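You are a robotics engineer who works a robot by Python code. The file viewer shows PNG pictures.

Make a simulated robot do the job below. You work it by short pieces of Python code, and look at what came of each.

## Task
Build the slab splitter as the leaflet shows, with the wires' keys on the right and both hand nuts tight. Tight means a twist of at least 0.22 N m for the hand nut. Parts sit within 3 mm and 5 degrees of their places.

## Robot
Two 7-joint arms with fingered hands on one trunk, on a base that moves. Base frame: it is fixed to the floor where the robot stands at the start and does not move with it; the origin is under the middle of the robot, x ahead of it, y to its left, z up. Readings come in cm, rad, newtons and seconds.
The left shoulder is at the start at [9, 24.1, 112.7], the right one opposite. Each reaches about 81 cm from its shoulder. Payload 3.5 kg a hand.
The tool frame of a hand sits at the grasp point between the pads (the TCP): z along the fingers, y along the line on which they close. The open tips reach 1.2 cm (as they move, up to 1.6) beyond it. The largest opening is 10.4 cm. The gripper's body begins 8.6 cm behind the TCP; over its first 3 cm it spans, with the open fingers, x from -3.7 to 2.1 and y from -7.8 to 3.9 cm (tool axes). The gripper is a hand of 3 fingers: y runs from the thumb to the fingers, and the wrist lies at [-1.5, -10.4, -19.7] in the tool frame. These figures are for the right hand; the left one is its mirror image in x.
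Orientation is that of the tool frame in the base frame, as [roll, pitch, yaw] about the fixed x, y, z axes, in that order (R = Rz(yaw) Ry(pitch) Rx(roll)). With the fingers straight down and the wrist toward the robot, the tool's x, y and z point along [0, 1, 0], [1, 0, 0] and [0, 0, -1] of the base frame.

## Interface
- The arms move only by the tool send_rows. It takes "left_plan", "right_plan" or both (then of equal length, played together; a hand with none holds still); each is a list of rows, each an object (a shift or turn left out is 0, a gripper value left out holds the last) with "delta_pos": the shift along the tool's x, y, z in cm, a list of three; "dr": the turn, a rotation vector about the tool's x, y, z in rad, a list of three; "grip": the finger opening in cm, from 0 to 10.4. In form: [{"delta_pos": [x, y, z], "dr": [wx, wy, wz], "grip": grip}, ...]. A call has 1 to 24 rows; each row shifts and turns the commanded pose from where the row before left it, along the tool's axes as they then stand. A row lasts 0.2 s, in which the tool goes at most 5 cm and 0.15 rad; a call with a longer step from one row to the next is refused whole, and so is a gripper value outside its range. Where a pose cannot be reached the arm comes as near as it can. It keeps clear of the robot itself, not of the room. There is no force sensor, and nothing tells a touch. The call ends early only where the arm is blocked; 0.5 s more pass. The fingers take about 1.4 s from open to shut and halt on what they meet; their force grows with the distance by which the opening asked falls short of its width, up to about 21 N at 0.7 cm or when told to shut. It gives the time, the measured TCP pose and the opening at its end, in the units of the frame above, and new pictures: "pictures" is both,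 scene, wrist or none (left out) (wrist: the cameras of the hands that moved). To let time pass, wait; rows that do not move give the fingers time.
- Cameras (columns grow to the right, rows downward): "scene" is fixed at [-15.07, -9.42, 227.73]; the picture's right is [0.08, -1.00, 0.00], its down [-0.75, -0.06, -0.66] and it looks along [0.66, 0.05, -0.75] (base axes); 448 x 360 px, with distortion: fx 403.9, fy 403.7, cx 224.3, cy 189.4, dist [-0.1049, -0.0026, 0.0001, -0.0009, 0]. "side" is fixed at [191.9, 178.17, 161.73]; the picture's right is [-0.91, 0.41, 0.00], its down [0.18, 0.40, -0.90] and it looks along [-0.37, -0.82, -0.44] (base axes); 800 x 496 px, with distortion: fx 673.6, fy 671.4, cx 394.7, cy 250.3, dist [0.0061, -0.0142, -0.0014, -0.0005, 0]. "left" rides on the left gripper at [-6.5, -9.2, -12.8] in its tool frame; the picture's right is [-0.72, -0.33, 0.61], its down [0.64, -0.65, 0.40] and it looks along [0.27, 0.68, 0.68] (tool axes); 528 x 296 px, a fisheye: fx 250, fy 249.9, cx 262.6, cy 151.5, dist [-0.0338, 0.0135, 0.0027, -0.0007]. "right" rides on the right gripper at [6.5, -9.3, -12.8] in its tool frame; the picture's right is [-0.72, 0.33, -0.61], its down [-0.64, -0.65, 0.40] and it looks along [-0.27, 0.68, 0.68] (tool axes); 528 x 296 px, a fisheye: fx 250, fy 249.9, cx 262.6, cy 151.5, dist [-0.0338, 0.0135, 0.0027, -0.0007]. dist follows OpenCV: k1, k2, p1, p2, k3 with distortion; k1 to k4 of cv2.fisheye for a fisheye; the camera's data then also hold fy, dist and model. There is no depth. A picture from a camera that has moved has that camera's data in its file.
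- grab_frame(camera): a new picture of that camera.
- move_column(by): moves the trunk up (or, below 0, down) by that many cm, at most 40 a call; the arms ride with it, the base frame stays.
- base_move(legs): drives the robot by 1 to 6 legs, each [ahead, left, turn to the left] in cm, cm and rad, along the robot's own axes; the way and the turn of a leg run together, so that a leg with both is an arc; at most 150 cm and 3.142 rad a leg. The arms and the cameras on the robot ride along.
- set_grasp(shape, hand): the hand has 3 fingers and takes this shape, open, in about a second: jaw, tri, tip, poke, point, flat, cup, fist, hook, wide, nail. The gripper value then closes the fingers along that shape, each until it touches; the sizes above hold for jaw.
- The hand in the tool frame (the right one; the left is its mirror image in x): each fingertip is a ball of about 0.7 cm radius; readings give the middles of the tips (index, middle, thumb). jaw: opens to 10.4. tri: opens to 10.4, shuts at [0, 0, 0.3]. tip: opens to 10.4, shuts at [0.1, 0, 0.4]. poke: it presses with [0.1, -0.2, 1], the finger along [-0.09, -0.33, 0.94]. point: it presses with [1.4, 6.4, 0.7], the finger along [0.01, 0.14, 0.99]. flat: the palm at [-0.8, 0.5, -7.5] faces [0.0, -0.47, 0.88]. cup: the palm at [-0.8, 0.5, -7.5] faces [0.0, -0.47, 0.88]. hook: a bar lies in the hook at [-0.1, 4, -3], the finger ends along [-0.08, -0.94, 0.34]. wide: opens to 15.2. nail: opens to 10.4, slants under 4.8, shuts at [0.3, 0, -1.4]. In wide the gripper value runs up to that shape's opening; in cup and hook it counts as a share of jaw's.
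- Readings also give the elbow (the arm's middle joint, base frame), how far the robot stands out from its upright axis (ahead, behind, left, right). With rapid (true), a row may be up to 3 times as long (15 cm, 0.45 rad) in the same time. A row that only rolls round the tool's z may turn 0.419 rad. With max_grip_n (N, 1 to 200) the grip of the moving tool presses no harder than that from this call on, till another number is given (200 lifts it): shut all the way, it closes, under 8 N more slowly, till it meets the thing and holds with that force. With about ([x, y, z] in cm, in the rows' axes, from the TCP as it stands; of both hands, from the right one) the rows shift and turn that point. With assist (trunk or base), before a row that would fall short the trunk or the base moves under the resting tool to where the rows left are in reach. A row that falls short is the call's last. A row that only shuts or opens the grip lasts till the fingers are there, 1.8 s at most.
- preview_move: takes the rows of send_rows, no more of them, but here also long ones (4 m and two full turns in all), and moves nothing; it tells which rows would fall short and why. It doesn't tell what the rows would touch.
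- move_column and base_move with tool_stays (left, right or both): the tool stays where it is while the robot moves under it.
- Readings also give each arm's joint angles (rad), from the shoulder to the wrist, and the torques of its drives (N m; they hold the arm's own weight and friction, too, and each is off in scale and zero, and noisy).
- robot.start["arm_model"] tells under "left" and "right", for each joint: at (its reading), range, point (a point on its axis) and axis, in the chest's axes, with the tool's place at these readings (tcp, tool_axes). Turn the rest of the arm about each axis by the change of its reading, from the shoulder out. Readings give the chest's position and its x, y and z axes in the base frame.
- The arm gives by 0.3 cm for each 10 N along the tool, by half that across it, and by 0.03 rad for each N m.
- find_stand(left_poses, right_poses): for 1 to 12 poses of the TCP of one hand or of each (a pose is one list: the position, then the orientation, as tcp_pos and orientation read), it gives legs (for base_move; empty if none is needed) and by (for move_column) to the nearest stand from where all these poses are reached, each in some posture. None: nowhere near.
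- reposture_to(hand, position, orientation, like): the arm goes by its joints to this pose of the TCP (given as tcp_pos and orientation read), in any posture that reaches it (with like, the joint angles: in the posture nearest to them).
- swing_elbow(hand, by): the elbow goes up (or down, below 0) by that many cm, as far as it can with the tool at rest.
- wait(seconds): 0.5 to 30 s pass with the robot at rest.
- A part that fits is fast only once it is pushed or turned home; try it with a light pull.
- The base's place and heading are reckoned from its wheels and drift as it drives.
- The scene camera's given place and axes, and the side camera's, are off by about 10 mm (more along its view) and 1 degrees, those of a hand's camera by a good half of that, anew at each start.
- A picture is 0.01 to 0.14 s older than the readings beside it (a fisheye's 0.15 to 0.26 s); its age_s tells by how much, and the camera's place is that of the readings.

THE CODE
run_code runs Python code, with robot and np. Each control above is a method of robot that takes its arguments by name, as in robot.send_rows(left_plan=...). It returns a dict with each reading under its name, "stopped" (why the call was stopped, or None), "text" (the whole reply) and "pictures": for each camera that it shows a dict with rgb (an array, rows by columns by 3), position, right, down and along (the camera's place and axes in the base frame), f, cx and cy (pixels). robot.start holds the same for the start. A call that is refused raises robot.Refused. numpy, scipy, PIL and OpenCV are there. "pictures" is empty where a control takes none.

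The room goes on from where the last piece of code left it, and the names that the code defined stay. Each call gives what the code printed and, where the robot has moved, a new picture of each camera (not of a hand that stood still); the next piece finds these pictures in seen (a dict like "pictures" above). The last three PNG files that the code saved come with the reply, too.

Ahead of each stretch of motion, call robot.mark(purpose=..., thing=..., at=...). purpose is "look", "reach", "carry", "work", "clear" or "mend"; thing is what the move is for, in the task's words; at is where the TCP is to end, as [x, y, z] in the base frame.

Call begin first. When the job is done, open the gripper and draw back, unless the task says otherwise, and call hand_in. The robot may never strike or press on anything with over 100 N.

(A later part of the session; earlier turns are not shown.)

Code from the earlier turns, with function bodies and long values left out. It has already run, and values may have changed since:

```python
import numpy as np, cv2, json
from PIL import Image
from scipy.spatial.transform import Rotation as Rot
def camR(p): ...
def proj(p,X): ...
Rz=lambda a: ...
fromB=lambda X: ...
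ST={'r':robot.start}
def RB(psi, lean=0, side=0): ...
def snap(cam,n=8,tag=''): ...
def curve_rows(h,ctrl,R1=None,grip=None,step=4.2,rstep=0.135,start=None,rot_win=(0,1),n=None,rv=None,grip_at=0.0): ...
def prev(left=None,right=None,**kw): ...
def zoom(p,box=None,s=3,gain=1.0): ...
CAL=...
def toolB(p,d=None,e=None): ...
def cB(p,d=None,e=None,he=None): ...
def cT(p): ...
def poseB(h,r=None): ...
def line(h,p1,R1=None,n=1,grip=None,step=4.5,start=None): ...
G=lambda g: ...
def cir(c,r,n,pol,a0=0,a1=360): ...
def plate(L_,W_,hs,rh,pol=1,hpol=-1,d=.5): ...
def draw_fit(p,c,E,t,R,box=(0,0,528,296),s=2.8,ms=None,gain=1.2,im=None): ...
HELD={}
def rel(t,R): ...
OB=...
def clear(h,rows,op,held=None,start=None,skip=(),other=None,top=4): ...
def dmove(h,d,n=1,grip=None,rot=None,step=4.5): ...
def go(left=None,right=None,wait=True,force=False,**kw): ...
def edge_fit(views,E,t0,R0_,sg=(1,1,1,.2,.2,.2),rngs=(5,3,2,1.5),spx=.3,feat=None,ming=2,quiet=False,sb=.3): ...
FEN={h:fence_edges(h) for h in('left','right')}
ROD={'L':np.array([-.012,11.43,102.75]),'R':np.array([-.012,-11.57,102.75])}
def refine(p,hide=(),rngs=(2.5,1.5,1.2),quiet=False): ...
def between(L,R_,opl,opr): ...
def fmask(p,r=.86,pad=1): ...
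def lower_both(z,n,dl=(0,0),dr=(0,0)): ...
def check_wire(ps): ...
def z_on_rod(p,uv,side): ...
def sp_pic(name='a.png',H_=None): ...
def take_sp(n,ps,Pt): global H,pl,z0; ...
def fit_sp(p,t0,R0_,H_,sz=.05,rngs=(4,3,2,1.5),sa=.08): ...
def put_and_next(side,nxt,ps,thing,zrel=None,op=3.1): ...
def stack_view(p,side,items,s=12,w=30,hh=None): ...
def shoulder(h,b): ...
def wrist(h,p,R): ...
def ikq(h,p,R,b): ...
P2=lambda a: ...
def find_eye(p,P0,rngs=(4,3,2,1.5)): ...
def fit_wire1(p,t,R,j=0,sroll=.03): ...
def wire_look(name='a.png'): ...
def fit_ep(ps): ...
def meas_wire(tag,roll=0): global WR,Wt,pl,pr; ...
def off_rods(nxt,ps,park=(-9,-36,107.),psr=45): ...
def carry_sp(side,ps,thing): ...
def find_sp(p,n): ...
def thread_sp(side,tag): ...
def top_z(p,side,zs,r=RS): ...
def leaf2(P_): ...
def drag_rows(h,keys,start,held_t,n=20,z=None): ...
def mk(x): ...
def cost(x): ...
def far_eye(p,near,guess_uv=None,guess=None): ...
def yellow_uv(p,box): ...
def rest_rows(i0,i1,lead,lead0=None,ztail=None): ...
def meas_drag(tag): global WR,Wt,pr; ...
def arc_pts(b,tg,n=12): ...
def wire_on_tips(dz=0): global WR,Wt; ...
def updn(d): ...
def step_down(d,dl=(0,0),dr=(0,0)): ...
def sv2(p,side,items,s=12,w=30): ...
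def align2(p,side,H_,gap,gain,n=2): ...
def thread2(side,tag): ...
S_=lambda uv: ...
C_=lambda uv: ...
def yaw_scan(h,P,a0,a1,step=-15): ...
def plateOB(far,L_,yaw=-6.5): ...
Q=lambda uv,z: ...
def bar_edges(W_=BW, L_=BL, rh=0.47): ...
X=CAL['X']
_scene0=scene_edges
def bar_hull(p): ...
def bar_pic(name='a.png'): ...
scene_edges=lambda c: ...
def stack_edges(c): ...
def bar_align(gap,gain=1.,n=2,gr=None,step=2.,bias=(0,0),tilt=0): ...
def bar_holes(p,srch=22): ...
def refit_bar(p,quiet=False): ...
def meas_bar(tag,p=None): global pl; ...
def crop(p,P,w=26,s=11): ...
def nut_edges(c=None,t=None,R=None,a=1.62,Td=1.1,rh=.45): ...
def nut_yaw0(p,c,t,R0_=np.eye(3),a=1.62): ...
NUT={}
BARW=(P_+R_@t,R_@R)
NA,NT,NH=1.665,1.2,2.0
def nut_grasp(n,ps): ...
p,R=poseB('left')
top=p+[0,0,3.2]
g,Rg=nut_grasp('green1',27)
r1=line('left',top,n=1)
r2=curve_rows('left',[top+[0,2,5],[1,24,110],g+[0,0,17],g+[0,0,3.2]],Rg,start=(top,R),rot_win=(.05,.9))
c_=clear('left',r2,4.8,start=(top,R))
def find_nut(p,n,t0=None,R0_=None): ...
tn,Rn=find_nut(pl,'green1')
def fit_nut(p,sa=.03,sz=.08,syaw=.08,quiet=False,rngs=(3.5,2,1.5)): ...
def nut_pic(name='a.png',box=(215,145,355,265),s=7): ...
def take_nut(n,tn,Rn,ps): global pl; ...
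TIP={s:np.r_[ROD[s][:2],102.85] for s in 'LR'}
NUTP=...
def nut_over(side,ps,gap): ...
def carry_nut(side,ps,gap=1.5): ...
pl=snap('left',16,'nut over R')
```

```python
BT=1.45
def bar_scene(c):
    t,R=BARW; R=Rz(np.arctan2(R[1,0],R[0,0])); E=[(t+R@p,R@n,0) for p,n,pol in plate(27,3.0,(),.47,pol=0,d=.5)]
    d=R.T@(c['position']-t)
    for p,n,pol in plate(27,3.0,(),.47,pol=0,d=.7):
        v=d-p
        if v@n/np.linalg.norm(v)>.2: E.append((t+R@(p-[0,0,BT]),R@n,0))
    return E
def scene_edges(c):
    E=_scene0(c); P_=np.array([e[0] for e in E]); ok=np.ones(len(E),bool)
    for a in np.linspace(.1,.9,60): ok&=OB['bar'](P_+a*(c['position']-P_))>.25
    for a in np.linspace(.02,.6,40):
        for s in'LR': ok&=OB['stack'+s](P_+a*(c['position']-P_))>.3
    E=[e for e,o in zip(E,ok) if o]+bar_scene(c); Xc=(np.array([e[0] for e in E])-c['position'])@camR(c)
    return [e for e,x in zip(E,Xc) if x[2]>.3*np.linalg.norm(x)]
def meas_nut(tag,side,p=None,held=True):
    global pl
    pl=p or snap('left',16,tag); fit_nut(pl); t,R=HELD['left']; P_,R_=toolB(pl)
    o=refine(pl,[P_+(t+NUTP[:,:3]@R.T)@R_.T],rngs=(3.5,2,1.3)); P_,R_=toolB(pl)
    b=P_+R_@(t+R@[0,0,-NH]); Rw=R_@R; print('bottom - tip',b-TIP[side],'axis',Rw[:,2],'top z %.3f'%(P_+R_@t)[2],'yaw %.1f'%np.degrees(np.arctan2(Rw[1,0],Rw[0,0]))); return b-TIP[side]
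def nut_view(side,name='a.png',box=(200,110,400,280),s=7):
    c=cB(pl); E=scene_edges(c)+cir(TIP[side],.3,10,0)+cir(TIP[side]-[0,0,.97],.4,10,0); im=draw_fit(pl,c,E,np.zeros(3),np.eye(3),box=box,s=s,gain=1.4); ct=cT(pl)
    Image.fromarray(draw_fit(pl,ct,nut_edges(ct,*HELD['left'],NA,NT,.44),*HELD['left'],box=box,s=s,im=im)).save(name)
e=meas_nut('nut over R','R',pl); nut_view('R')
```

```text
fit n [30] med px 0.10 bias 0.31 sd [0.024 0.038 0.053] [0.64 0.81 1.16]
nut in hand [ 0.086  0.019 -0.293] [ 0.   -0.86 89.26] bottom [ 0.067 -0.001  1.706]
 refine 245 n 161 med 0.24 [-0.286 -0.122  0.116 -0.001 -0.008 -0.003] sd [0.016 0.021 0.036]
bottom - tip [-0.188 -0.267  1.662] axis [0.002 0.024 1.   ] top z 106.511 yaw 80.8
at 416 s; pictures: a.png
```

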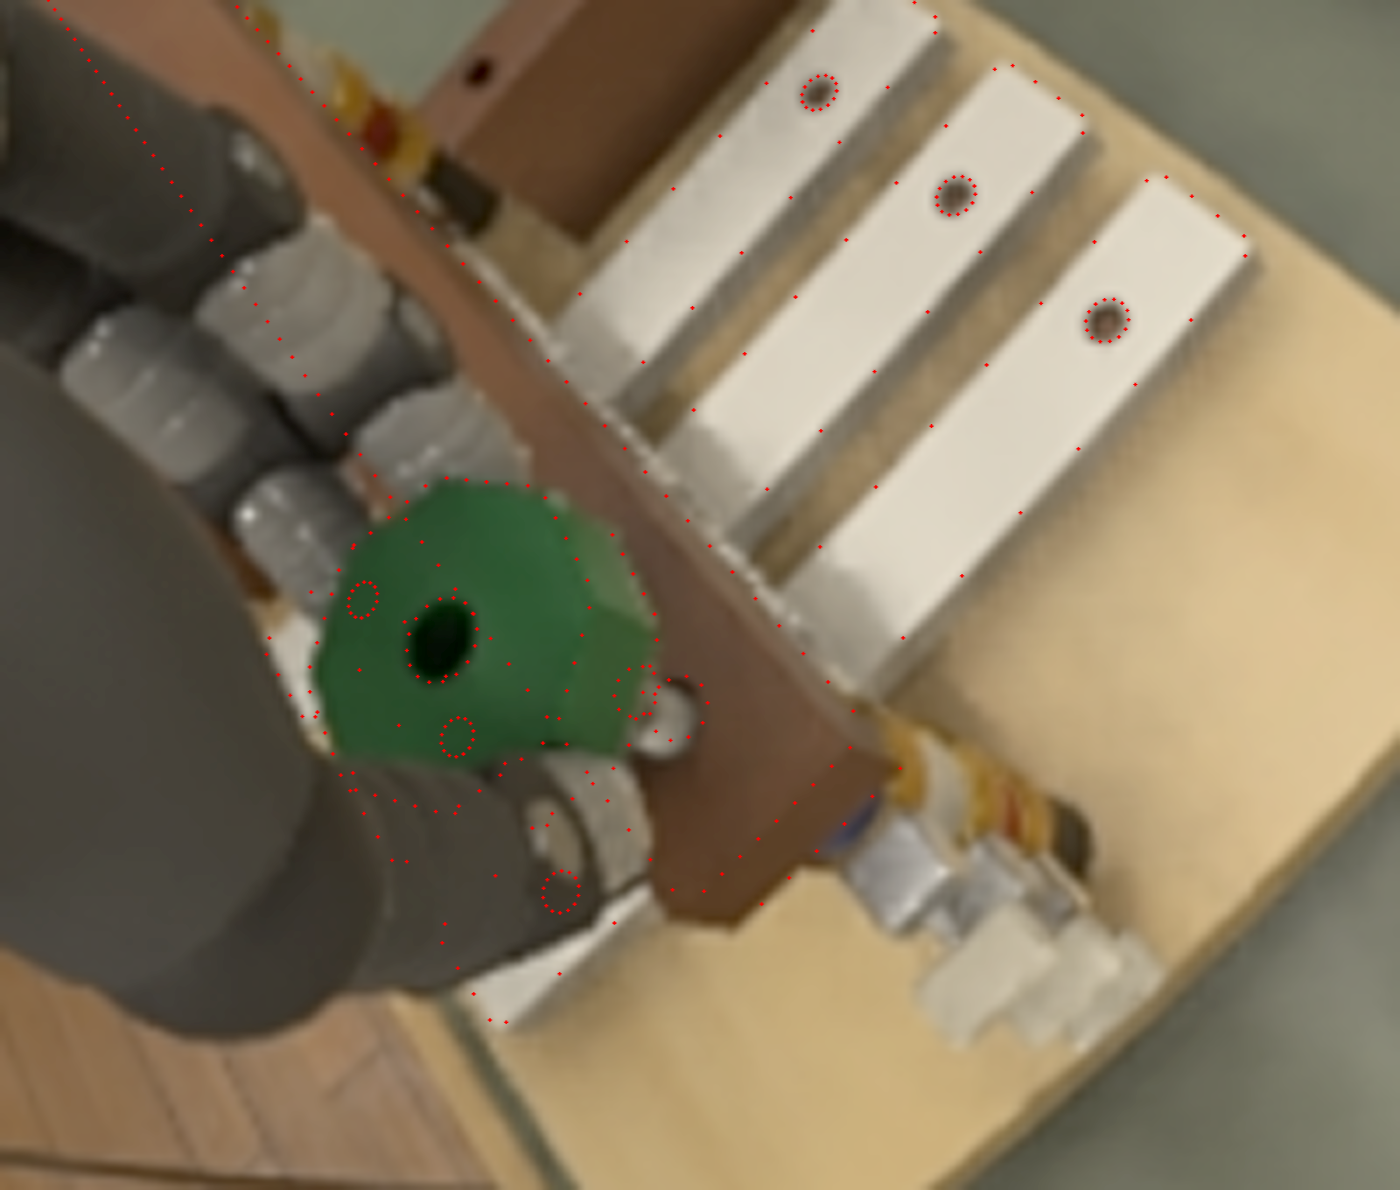

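```python
print({n:X[n] for n in('screwFR','screwBR','screwFL','brd_FL','brd_BL','brd_BR','brd_FR')}); print(FEN if 'FEN' in globals() else None)
def wire_px(c): return proj(c,np.array([[0,v,z] for z in(91.9,94.3,97.25) for v in np.arange(-10.2,10.2,.15)]))
def scene_edges(c):
    E=_scene0(c); 
    for n in('screwFR','screwBR','screwFL'): E+=cir(X[n],.38,10,0)
    P_=np.array([e[0] for e in E]); ok=np.ones(len(E),bool)
    for a in np.linspace(.1,.9,60): ok&=OB['bar'](P_+a*(c['position']-P_))>.25
    for a in np.linspace(.02,.6,40):
        for s in'LR': ok&=OB['stack'+s](P_+a*(c['position']-P_))>.3
    E=[e for e,o in zip(E,ok) if o]+bar_scene(c); P_=np.array([e[0] for e in E]); Xc=(P_-c['position'])@camR(c); u=proj(c,P_); w=wire_px(c)
    dw=np.linalg.norm(u[:,None]-w[None],axis=2).min(1)
    return [e for e,x,d in zip(E,Xc,dw) if x[2]>.3*np.linalg.norm(x) and d>3.5]
def refine2(p,hide=(),rngs=(3.5,2,1.3),quiet=False,sg=(.15,.15,.1,.003,.003,.003)):
    CAL['pic'][p['id']]=np.zeros(6); c=cB(p); P_,R_=toolB(p); m=fmask(p,.95,2).copy()
    for Q in hide: cv2.fillConvexPoly(m,cv2.convexHull(np.vstack([proj(c,Q)+d for d in([-3,0],[3,0],[0,-3],[0,3])]).astype(np.int32)),0)
    E=[(e[0]-P_,)+tuple(e[1:]) for e in scene_edges(c)]
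    t,R=edge_fit([(p,c,m)],E,P_,np.eye(3),sg=sg,rngs=rngs,spx=.4,quiet=True)
    CAL['pic'][p['id']]=np.r_[R.T@(P_-t),Rot.from_matrix(R.T).as_rotvec()]
    if not quiet: print(' refine',p['id'],'n',len(edge_fit.r),'med %.2f'%np.median(np.abs(edge_fit.r)),CAL['pic'][p['id']],'sd',edge_fit.sd[:3])
    refine2.ms=edge_fit.ms[0]
NZ0=-.15
def fit_nut(p,sa=.02,sz=.04,syaw=.08,quiet=False,rngs=(3.5,2,1.5)):
    c=cT(p); t,R=HELD['left']; m=fmask(p)
    for k in range(2): t,R=edge_fit([(p,c,m)],nut_edges(c,t,R,NA,NT,.42),np.r_[t[:2],NZ0],R,sg=(.25,.25,sz,sa,sa,syaw),rngs=rngs if k==0 else (1.5,1.2),quiet=k==0 or quiet)
    HELD['left']=(t,R); print('nut in hand',*rel(t,R),'bottom',t+R@[0,0,-NH]); return t,R
def meas_nut(tag,side,p=None):
    global pl
    pl=p or snap('left',16,tag); CAL['pic'][pl['id']]=np.zeros(6); fit_nut(pl); t,R=HELD['left']; P_,R_=toolB(pl)
    refine2(pl,[P_+(t+NUTP[:,:3]@R.T)@R_.T]); P_,R_=toolB(pl)
    b=P_+R_@(t+R@[0,0,-NH]); Rw=R_@R; print('bottom - tip',b-TIP[side],'axis',Rw[:,2],'top z %.3f'%(P_+R_@t)[2],'yaw %.1f'%np.degrees(np.arctan2(Rw[1,0],Rw[0,0]))); return b-TIP[side]
e=meas_nut('nut over R','R',pl); nut_view('R',box=(230,160,360,260),s=11); nut_view('R','b.png',box=(180,60,450,296),s=5)
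```

```text
ray([ 0., -1.,  0.]), 0), (array([ 4.2, -1. ,  0. ]), array([ 0., -1.,  0.]), 0), (array([ 4.6, -1. ,  0. ]), array([ 0., -1.,  0.]), 0), (array([-4.6,  1. ,  0. ]), array([0., 1., 0.]), 0), (array([-4.2,  1. ,  0. ]), array([0., 1., 0.]), 0), (array([-3.8,  1. ,  0. ]), array([0., 1., 0.]), 0), (array([-3.4,  1. ,  0. ]), array([0., 1., 0.]), 0), (array([-3.,  1.,  0.]), array([0., 1., 0.]), 0), (array([-2.6,  1. ,  0. ]), array([0., 1., 0.]), 0), (array([-2.2,  1. ,  0. ]), array([0., 1., 0.]), 0), (array([-1.8,  1. ,  0. ]), array([0., 1., 0.]), 0), (array([-1.4,  1. ,  0. ]), array([0., 1., 0.]), 0), (array([-1.,  1.,  0.]), array([0., 1., 0.]), 0), (array([-0.6,  1. ,  0. ]), array([0., 1., 0.]), 0), (array([-0.2,  1. ,  0. ]), array([0., 1., 0.]), 0), (array([0.2, 1. , 0. ]), array([0., 1., 0.]), 0), (array([0.6, 1. , 0. ]), array([0., 1., 0.]), 0), (array([1., 1., 0.]), array([0., 1., 0.]), 0), (array([1.4, 1. , 0. ]), array([0., 1., 0.]), 0), (array([1.8, 1. , 0. ]), array([0., 1., 0.]), 0), (array([2.2, 1. , 0. ]), array([0., 1., 0.]), 0), (array([2.6, 1. , 0. ]), array([0., 1., 0.]), 0), (array([3., 1., 0.]), array([0., 1., 0.]), 0), (array([3.4, 1. , 0. ]), array([0., 1., 0.]), 0), (array([3.8, 1. , 0. ]), array([0., 1., 0.]), 0), (array([4.2, 1. , 0. ]), array([0., 1., 0.]), 0), (array([4.6, 1. , 0. ]), array([0., 1., 0.]), 0), (array([ 4.8 , -0.85,  0.  ]), array([1., 0., 0.]), 0), (array([ 4.8  , -0.607,  0.   ]), array([1., 0., 0.]), 0), (array([ 4.8  , -0.364,  0.   ]), array([1., 0., 0.]), 0), (array([ 4.8  , -0.121,  0.   ]), array([1., 0., 0.]), 0), (array([4.8  , 0.121, 0.   ]), array([1., 0., 0.]), 0), (array([4.8  , 0.364, 0.   ]), array([1., 0., 0.]), 0), (array([4.8  , 0.607, 0.   ]), array([1., 0., 0.]), 0), (array([4.8 , 0.85, 0.  ]),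 array([1., 0., 0.]), 0), (array([-4.6  ,  1.   , -5.419]), array([ 0.,  0., -1.]), 0, array([1., 0., 0.])), (array([-4.2  ,  1.   , -5.419]), array([ 0.,  0., -1.]), 0, array([1., 0., 0.])), (array([-3.8  ,  1.   , -5.419]), array([ 0.,  0., -1.]), 0, array([1., 0., 0.])), (array([-3.4  ,  1.   , -5.419]), array([ 0.,  0., -1.]), 0, array([1., 0., 0.])), (array([-3.   ,  1.   , -5.419]), array([ 0.,  0., -1.]), 0, array([1., 0., 0.])), (array([-2.6  ,  1.   , -5.419]), array([ 0.,  0., -1.]), 0, array([1., 0., 0.])), (array([-2.2  ,  1.   , -5.419]), array([ 0.,  0., -1.]), 0, array([1., 0., 0.])), (array([-1.8  ,  1.   , -5.419]), array([ 0.,  0., -1.]), 0, array([1., 0., 0.])), (array([-1.4  ,  1.   , -5.419]), array([ 0.,  0., -1.]), 0, array([1., 0., 0.])), (array([-1.   ,  1.   , -5.419]), array([ 0.,  0., -1.]), 0, array([1., 0., 0.])), (array([-0.6  ,  1.   , -5.419]), array([ 0.,  0., -1.]), 0, array([1., 0., 0.])), (array([-0.2  ,  1.   , -5.419]), array([ 0.,  0., -1.]), 0, array([1., 0., 0.])), (array([ 0.2  ,  1.   , -5.419]), array([ 0.,  0., -1.]), 0, array([1., 0., 0.])), (array([ 0.6  ,  1.   , -5.419]), array([ 0.,  0., -1.]), 0, array([1., 0., 0.])), (array([ 1.   ,  1.   , -5.419]), array([ 0.,  0., -1.]), 0, array([1., 0., 0.])), (array([ 1.4  ,  1.   , -5.419]), array([ 0.,  0., -1.]), 0, array([1., 0., 0.])), (array([ 1.8  ,  1.   , -5.419]), array([ 0.,  0., -1.]), 0, array([1., 0., 0.])), (array([ 2.2  ,  1.   , -5.419]), array([ 0.,  0., -1.]), 0, array([1., 0., 0.])), (array([ 2.6  ,  1.   , -5.419]), array([ 0.,  0., -1.]), 0, array([1., 0., 0.])), (array([ 3.   ,  1.   , -5.419]), array([ 0.,  0., -1.]), 0, array([1., 0., 0.])), (array([ 3.4  ,  1.   , -5.419]), array([ 0.,  0., -1.]), 0, array([1., 0., 0.])), (array([ 3.8  ,  1.   , -5.419]),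 array([ 0.,  0., -1.]), 0, array([1., 0., 0.])), (array([ 4.2  ,  1.   , -5.419]), array([ 0.,  0., -1.]), 0, array([1., 0., 0.])), (array([ 4.6  ,  1.   , -5.419]), array([ 0.,  0., -1.]), 0, array([1., 0., 0.])), (array([-4.8,  1. , -0.3]), array([-1.,  0.,  0.]), 0, array([0., 0., 1.])), (array([-4.8  ,  1.   , -0.738]), array([-1.,  0.,  0.]), 0, array([0., 0., 1.])), (array([-4.8  ,  1.   , -1.176]), array([-1.,  0.,  0.]), 0, array([0., 0., 1.])), (array([-4.8  ,  1.   , -1.614]), array([-1.,  0.,  0.]), 0, array([0., 0., 1.])), (array([-4.8  ,  1.   , -2.052]), array([-1.,  0.,  0.]), 0, array([0., 0., 1.])), (array([-4.8 ,  1.  , -2.49]), array([-1.,  0.,  0.]), 0, array([0., 0., 1.])), (array([-4.8  ,  1.   , -2.928]), array([-1.,  0.,  0.]), 0, array([0., 0., 1.])), (array([-4.8  ,  1.   , -3.366]), array([-1.,  0.,  0.]), 0, array([0., 0., 1.])), (array([-4.8  ,  1.   , -3.804]), array([-1.,  0.,  0.]), 0, array([0., 0., 1.])), (array([-4.8  ,  1.   , -4.242]), array([-1.,  0.,  0.]), 0, array([0., 0., 1.])), (array([-4.8  ,  1.   , -4.681]), array([-1.,  0.,  0.]), 0, array([0., 0., 1.])), (array([-4.8  ,  1.   , -5.119]), array([-1.,  0.,  0.]), 0, array([0., 0., 1.])), (array([ 4.8,  1. , -0.3]), array([1., 0., 0.]), 0, array([0., 0., 1.])), (array([ 4.8  ,  1.   , -0.738]), array([1., 0., 0.]), 0, array([0., 0., 1.])), (array([ 4.8  ,  1.   , -1.176]), array([1., 0., 0.]), 0, array([0., 0., 1.])), (array([ 4.8  ,  1.   , -1.614]), array([1., 0., 0.]), 0, array([0., 0., 1.])), (array([ 4.8  ,  1.   , -2.052]), array([1., 0., 0.]), 0, array([0., 0., 1.])), (array([ 4.8 ,  1.  , -2.49]), array([1., 0., 0.]), 0, array([0., 0., 1.])), (array([ 4.8  ,  1.   , -2.928]), array([1., 0., 0.]), 0, array([0., 0., 1.])), (array([ 4.8  ,  1.   , -3.366]), array([1., 0.,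 0.]), 0, array([0., 0., 1.])), (array([ 4.8  ,  1.   , -3.804]), array([1., 0., 0.]), 0, array([0., 0., 1.])), (array([ 4.8  ,  1.   , -4.242]), array([1., 0., 0.]), 0, array([0., 0., 1.])), (array([ 4.8  ,  1.   , -4.681]), array([1., 0., 0.]), 0, array([0., 0., 1.])), (array([ 4.8  ,  1.   , -5.119]), array([1., 0., 0.]), 0, array([0., 0., 1.])), (array([-2.55,  0.  ,  0.  ]), array([1., 0., 0.]), -1), (array([-2.595,  0.195,  0.   ]), array([0.901, 0.434, 0.   ]), -1), (array([-2.719,  0.352,  0.   ]), array([0.623, 0.782, 0.   ]), -1), (array([-2.9  ,  0.439,  0.   ]), array([0.223, 0.975, 0.   ]), -1), (array([-3.1  ,  0.439,  0.   ]), array([-0.223,  0.975,  0.   ]), -1), (array([-3.281,  0.352,  0.   ]), array([-0.623,  0.782,  0.   ]), -1), (array([-3.405,  0.195,  0.   ]), array([-0.901,  0.434,  0.   ]), -1), (array([-3.45,  0.  ,  0.  ]), array([-1.,  0.,  0.]), -1), (array([-3.405, -0.195,  0.   ]), array([-0.901, -0.434,  0.   ]), -1), (array([-3.281, -0.352,  0.   ]), array([-0.623, -0.782,  0.   ]), -1), (array([-3.1  , -0.439,  0.   ]), array([-0.223, -0.975,  0.   ]), -1), (array([-2.9  , -0.439,  0.   ]), array([ 0.223, -0.975,  0.   ]), -1), (array([-2.719, -0.352,  0.   ]), array([ 0.623, -0.782,  0.   ]), -1), (array([-2.595, -0.195,  0.   ]), array([ 0.901, -0.434,  0.   ]), -1), (array([3.45, 0.  , 0.  ]), array([1., 0., 0.]), -1), (array([3.405, 0.195, 0.   ]), array([0.901, 0.434, 0.   ]), -1), (array([3.281, 0.352, 0.   ]), array([0.623, 0.782, 0.   ]), -1), (array([3.1  , 0.439, 0.   ]), array([0.223, 0.975, 0.   ]), -1), (array([2.9  , 0.439, 0.   ]), array([-0.223,  0.975,  0.   ]), -1), (array([2.719, 0.352, 0.   ]), array([-0.623,  0.782,  0.   ]), -1), (array([2.595, 0.195, 0.   ]), array([-0.901,  0.434,  0.   ]), -1), (array([2.55, 0.  ,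 0.  ]), array([-1.,  0.,  0.]), -1), (array([ 2.595, -0.195,  0.   ]), array([-0.901, -0.434,  0.   ]), -1), (array([ 2.719, -0.352,  0.   ]), array([-0.623, -0.782,  0.   ]), -1), (array([ 2.9  , -0.439,  0.   ]), array([-0.223, -0.975,  0.   ]), -1), (array([ 3.1  , -0.439,  0.   ]), array([ 0.223, -0.975,  0.   ]), -1), (array([ 3.281, -0.352,  0.   ]), array([ 0.623, -0.782,  0.   ]), -1), (array([ 3.405, -0.195,  0.   ]), array([ 0.901, -0.434,  0.   ]), -1)]}
fit n [30] med px 0.16 bias 0.07 sd [0.017 0.026 0.035] [0.63 0.72 1.21]
nut in hand [ 0.136  0.095 -0.185] [ 0.09 -0.17 89.28] bottom [0.135 0.089 1.815]
 refine 245 n 148 med 0.19 [-0.187 -0.117  0.064 -0.001 -0.008 -0.   ] sd [0.039 0.017 0.034]
bottom - tip [-0.143 -0.163  1.501] axis [0.01  0.016 1.   ] top z 106.350 yaw 80.9
at 416 s; pictures: a.png, b.png
```

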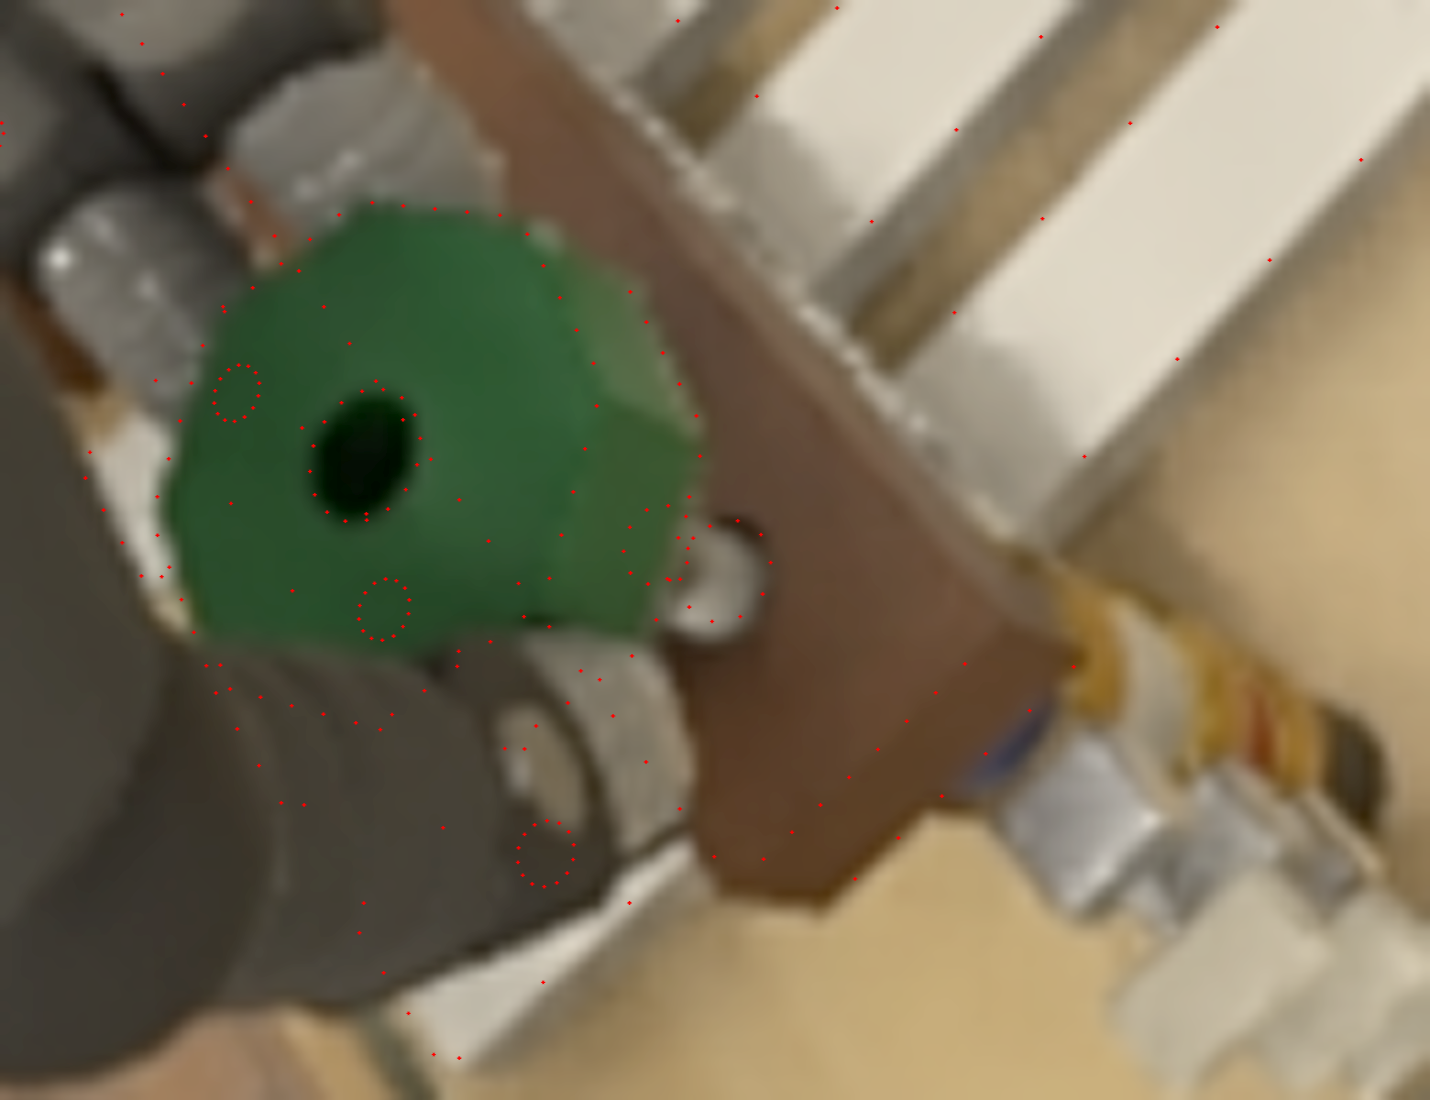

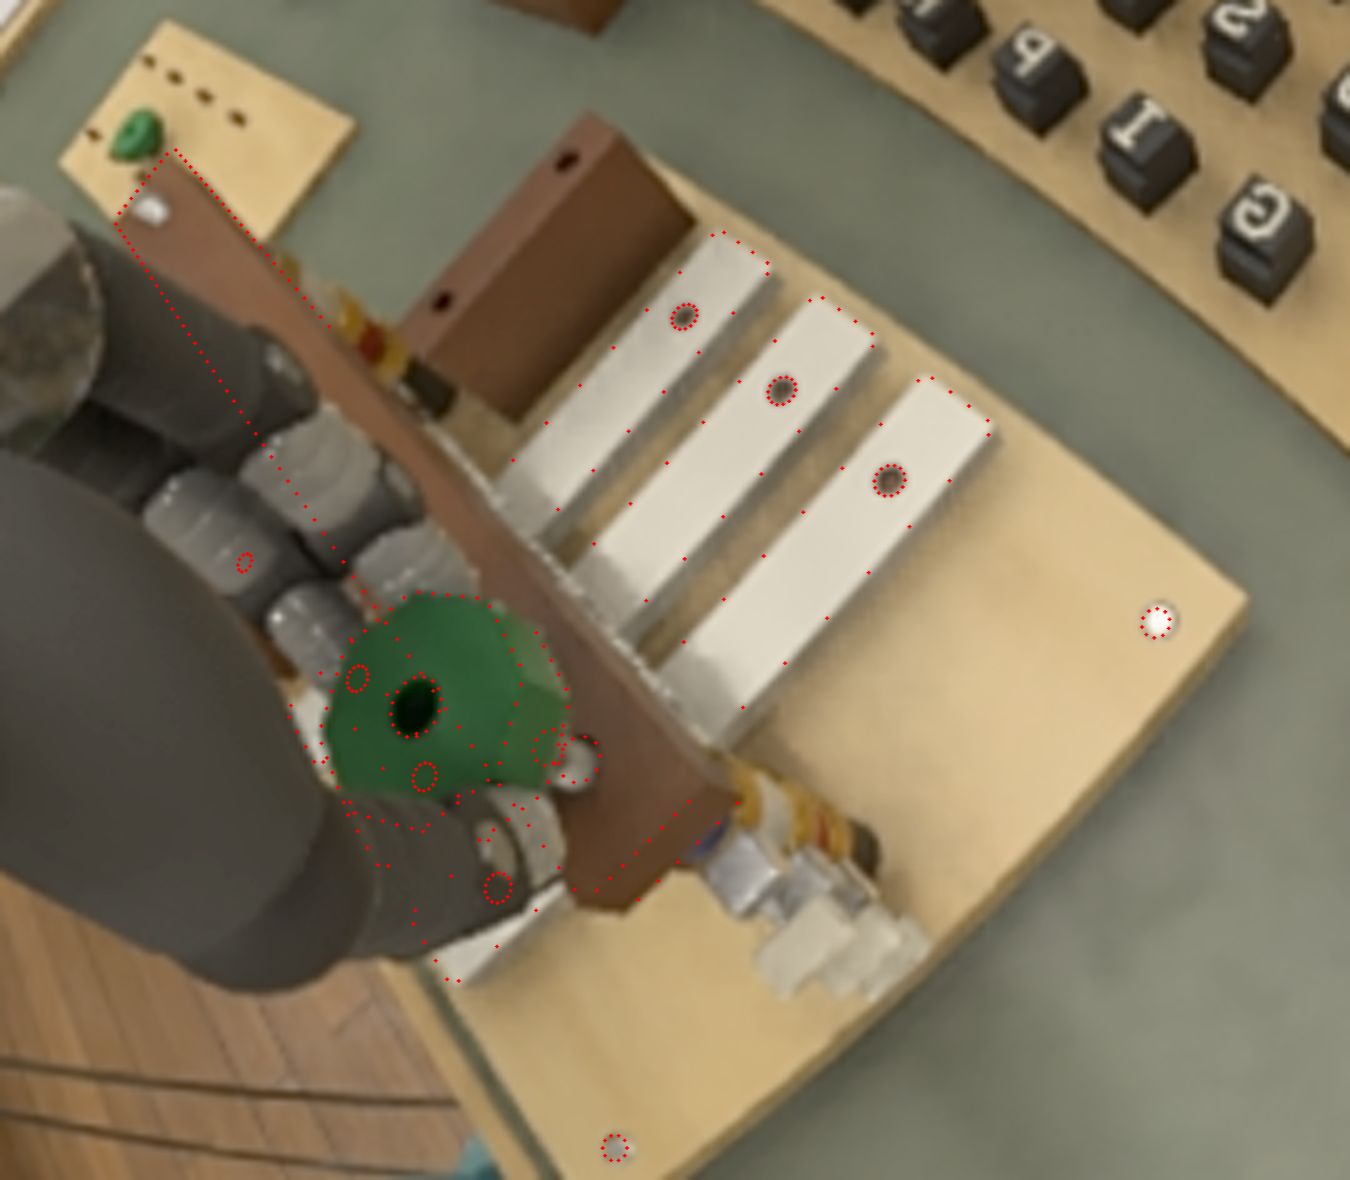

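```python
def nut_align(side,gap,gain=.75,n=2,bias=(0,0),gr=.7):
    t,R=HELD['left']; P_,R_=toolB(pl); b=P_+R_@(t+R@[0,0,-NH]); Q=Rot.from_rotvec(Rot.align_vectors([[0,0,1.]],[R_@R[:,2]])[0].as_rotvec()*gr).as_matrix()
    goal=TIP[side]+[*bias,gap]; goal[:2]=b[:2]+gain*(goal[:2]-b[:2])
    return line('left',goal+Q@(P_-b),Q@R_,n=n,start=(P_,R_))
NB_=(-.06,-.04)
go(nut_align('R',.2,gain=.7,n=2,bias=NB_))
e=meas_nut('nut near R','R'); nut_view('R',box=(230,160,360,260),s=11)
```

```text
left [  0.172 -11.675 104.77 ] [80.05 -0.05  0.36] open 2.79 elb [-11.   5. 129.] t 417.4
fit n [35] med px 0.19 bias 0.07 sd [0.016 0.026 0.035] [0.56 0.73 1.07]
nut in hand [ 0.113  0.063 -0.218] [ 0.69 -0.47 90.94] bottom [0.118 0.038 1.782]
 refine 246 n 137 med 0.20 [-0.133 -0.021  0.139 -0.004 -0.01   0.001] sd [0.036 0.02  0.04 ]
bottom - tip [-0.04  -0.088  0.284] axis [0.001 0.016 1.   ] top z 105.134 yaw 79.2
at 417 s; pictures: scene, left, side, a.png
```

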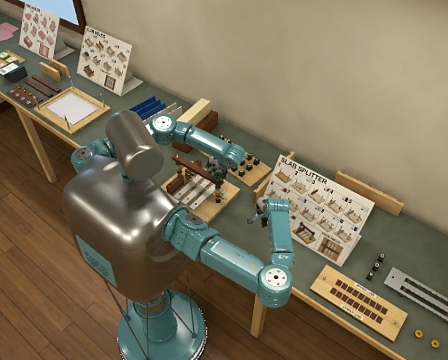

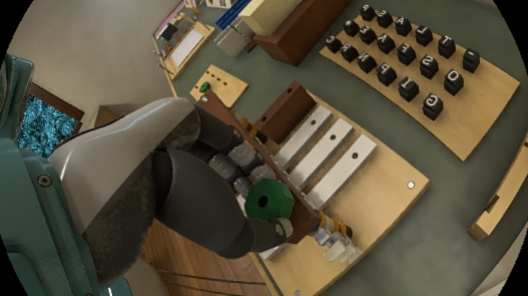

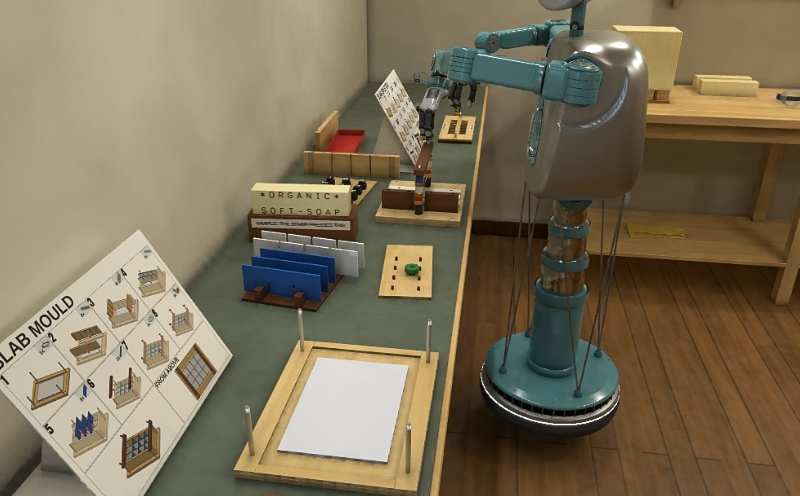

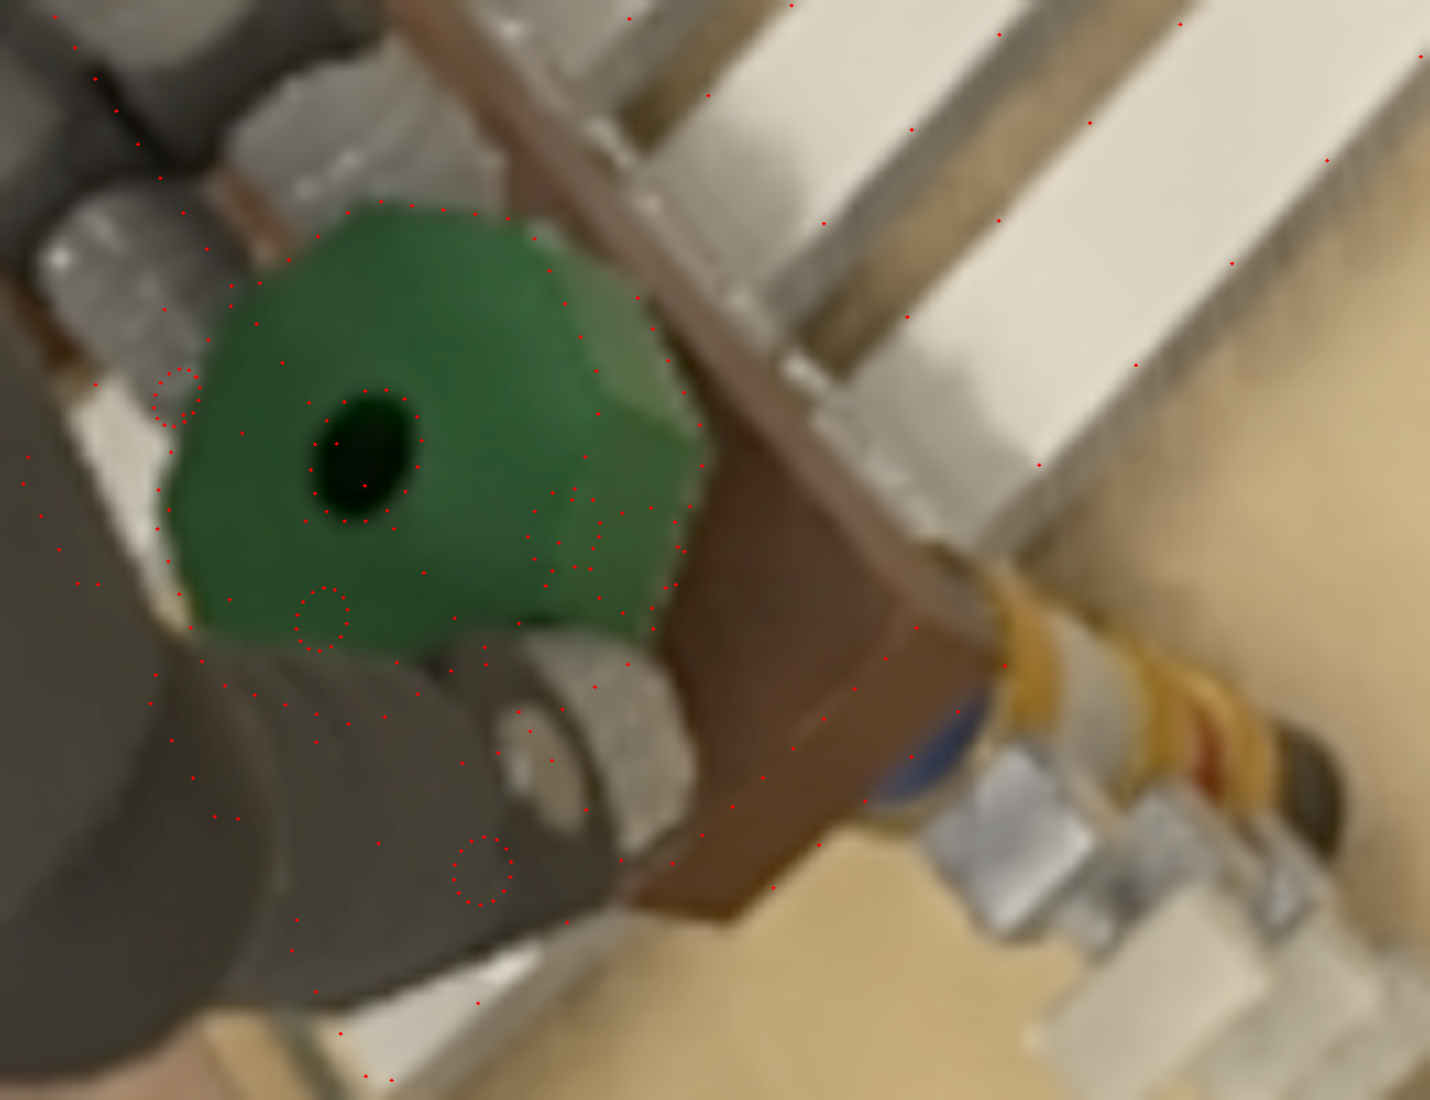

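```python
TQ=[]
def tq(tag=''):
    r=ST['r']; TQ.append((tag,r['time_s'],np.array(r['left_joint angles']),np.array(r['left_joint torques']))); print('  torques',np.array(r['left_joint torques']))
tq('near')
za=poseB('left')[0][2]
go(dmove('left',[-.01,.07,-.15],n=1)+[dict(r) for r in dmove('left',[0,0,-.55],n=2)]); print('went',za-poseB('left')[0][2]); tq('on')
e=meas_nut('nut on R','R'); nut_view('R',box=(230,160,360,260),s=11)
```

```text
torques [15.49  2.09  4.47 -1.09 -0.25 -0.59  0.11]
left [  0.051 -11.515 103.974] [80.15 -0.04  0.36] open 2.78 elb [-11.   5. 128.] t 418.6
went 0.7959306894921525
  torques [15.91  1.94  4.18 -1.86 -0.71 -0.37  0.22]
fit n [31] med px 0.24 bias -0.05 sd [0.017 0.026 0.036] [0.6  0.91 1.24]
nut in hand [ 0.174  0.052 -0.223] [ 1.5  -1.12 92.2 ] bottom [ 0.183 -0.006  1.776]
 refine 247 n 135 med 0.20 [-0.135 -0.101  0.147 -0.004 -0.011 -0.001] sd [0.035 0.021 0.042]
bottom - tip [-0.229 -0.02  -0.472] axis [0.005 0.032 0.999] top z 104.377 yaw 77.9
at 419 s; pictures: scene, left, side, a.png
```

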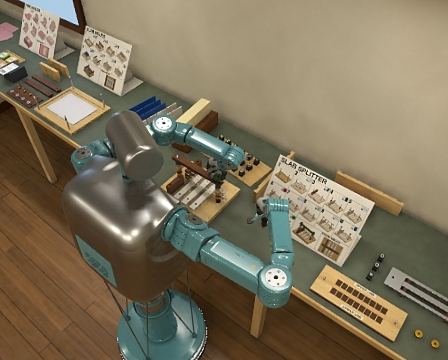

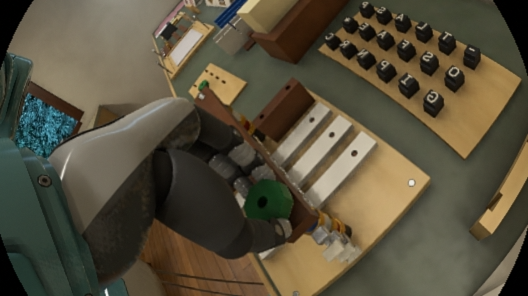

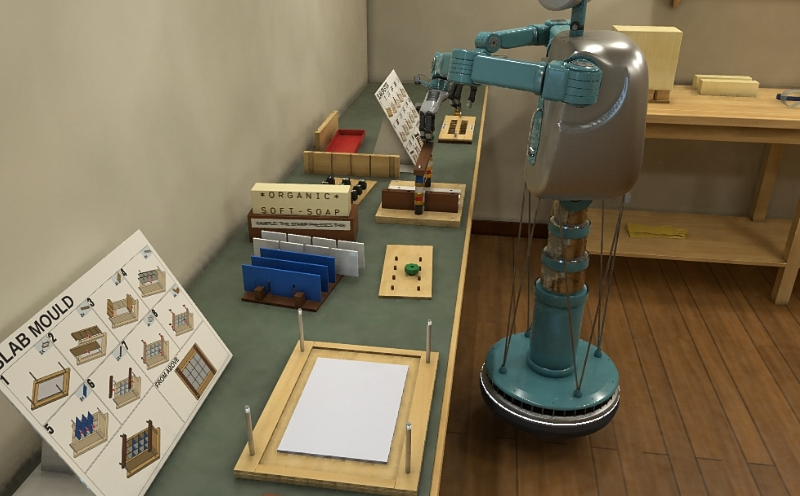

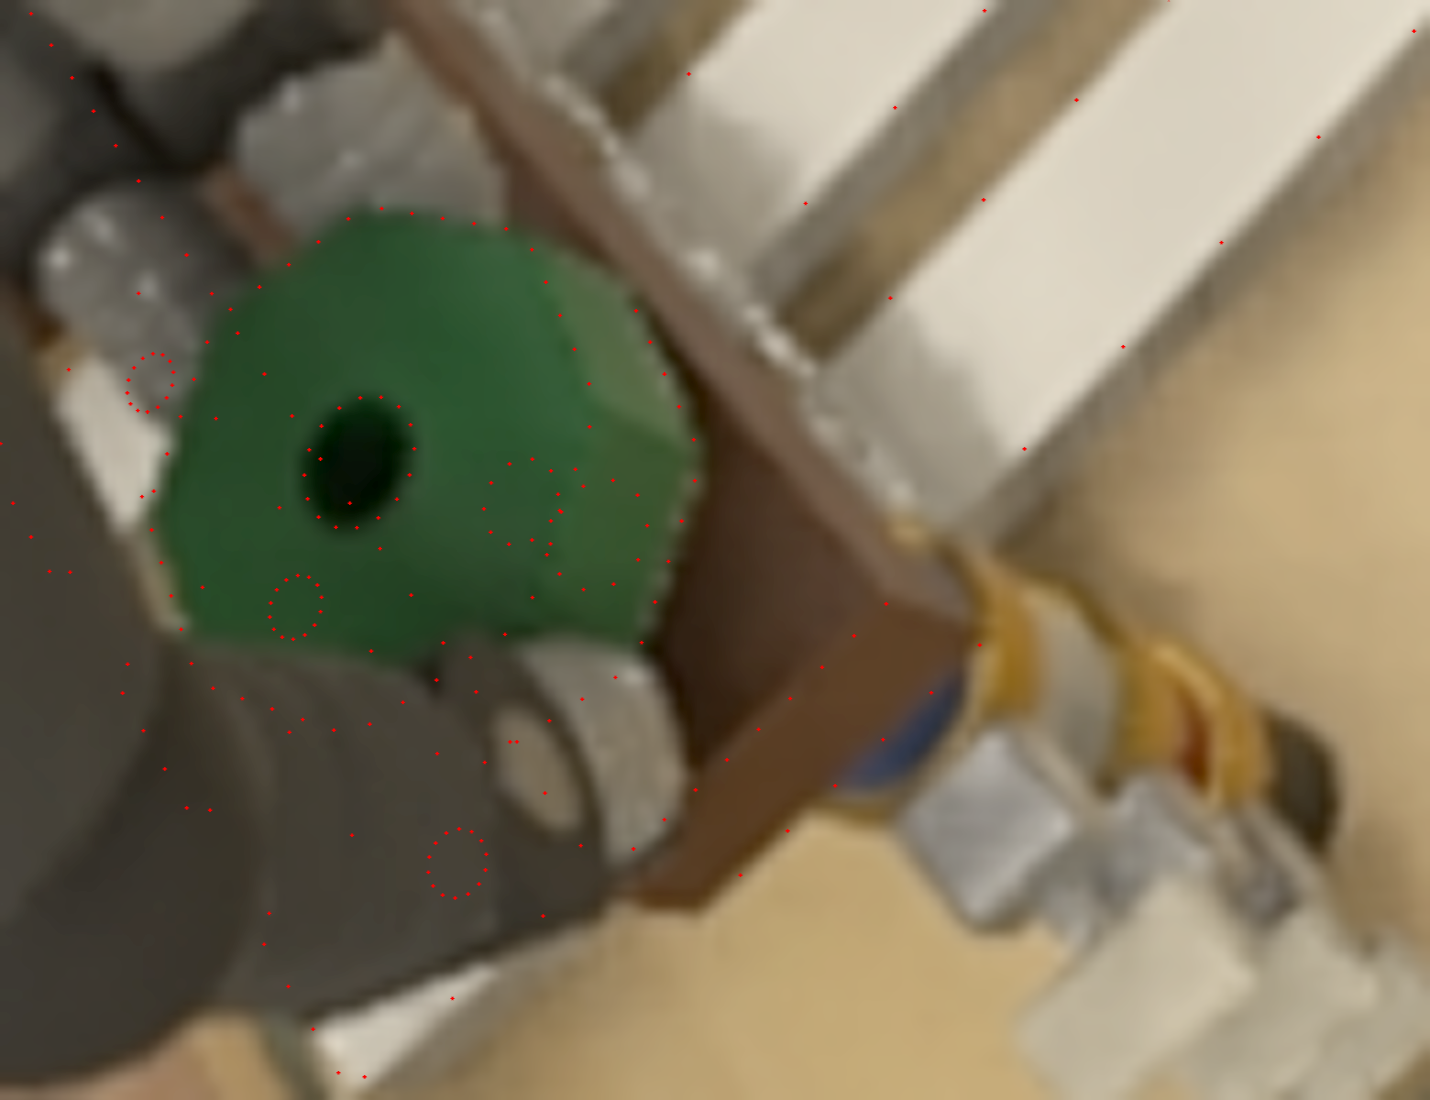

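```python
za=poseB('left')[0][2]
go(dmove('left',[.04,-.02,-.4],n=2)); print('went',za-poseB('left')[0][2]); tq('on2')
e=meas_nut('nut on2 R','R'); nut_view('R',box=(230,160,360,260),s=11)
ps_=snap('side',16,'nut on2'); Image.fromarray(zoom(ps_,(405,115,450,175),18,1.3)).save('b.png')
```

```text
left [  0.065 -11.45  103.974] [80.21  0.02  0.34] open 2.79 elb [-12.   5. 128.] t 419.8
went -0.0001734721164439179
  torques [13.65  1.83  3.41 -1.25 -0.7   0.37  0.18]
fit n [33] med px 0.22 bias -0.00 sd [0.017 0.026 0.036] [0.55 0.85 1.06]
nut in hand [ 0.217  0.096 -0.22 ] [ 0.35 -0.44 91.52] bottom [0.216 0.079 1.78 ]
 refine 248 n 136 med 0.16 [-0.141 -0.136  0.153 -0.004 -0.01  -0.001] sd [0.034 0.02  0.038]
bottom - tip [-0.221  0.037 -0.473] axis [-0.004  0.012  1.   ] top z 104.377 yaw 78.6
at 420 s; pictures: scene, side, a.png, b.png
```

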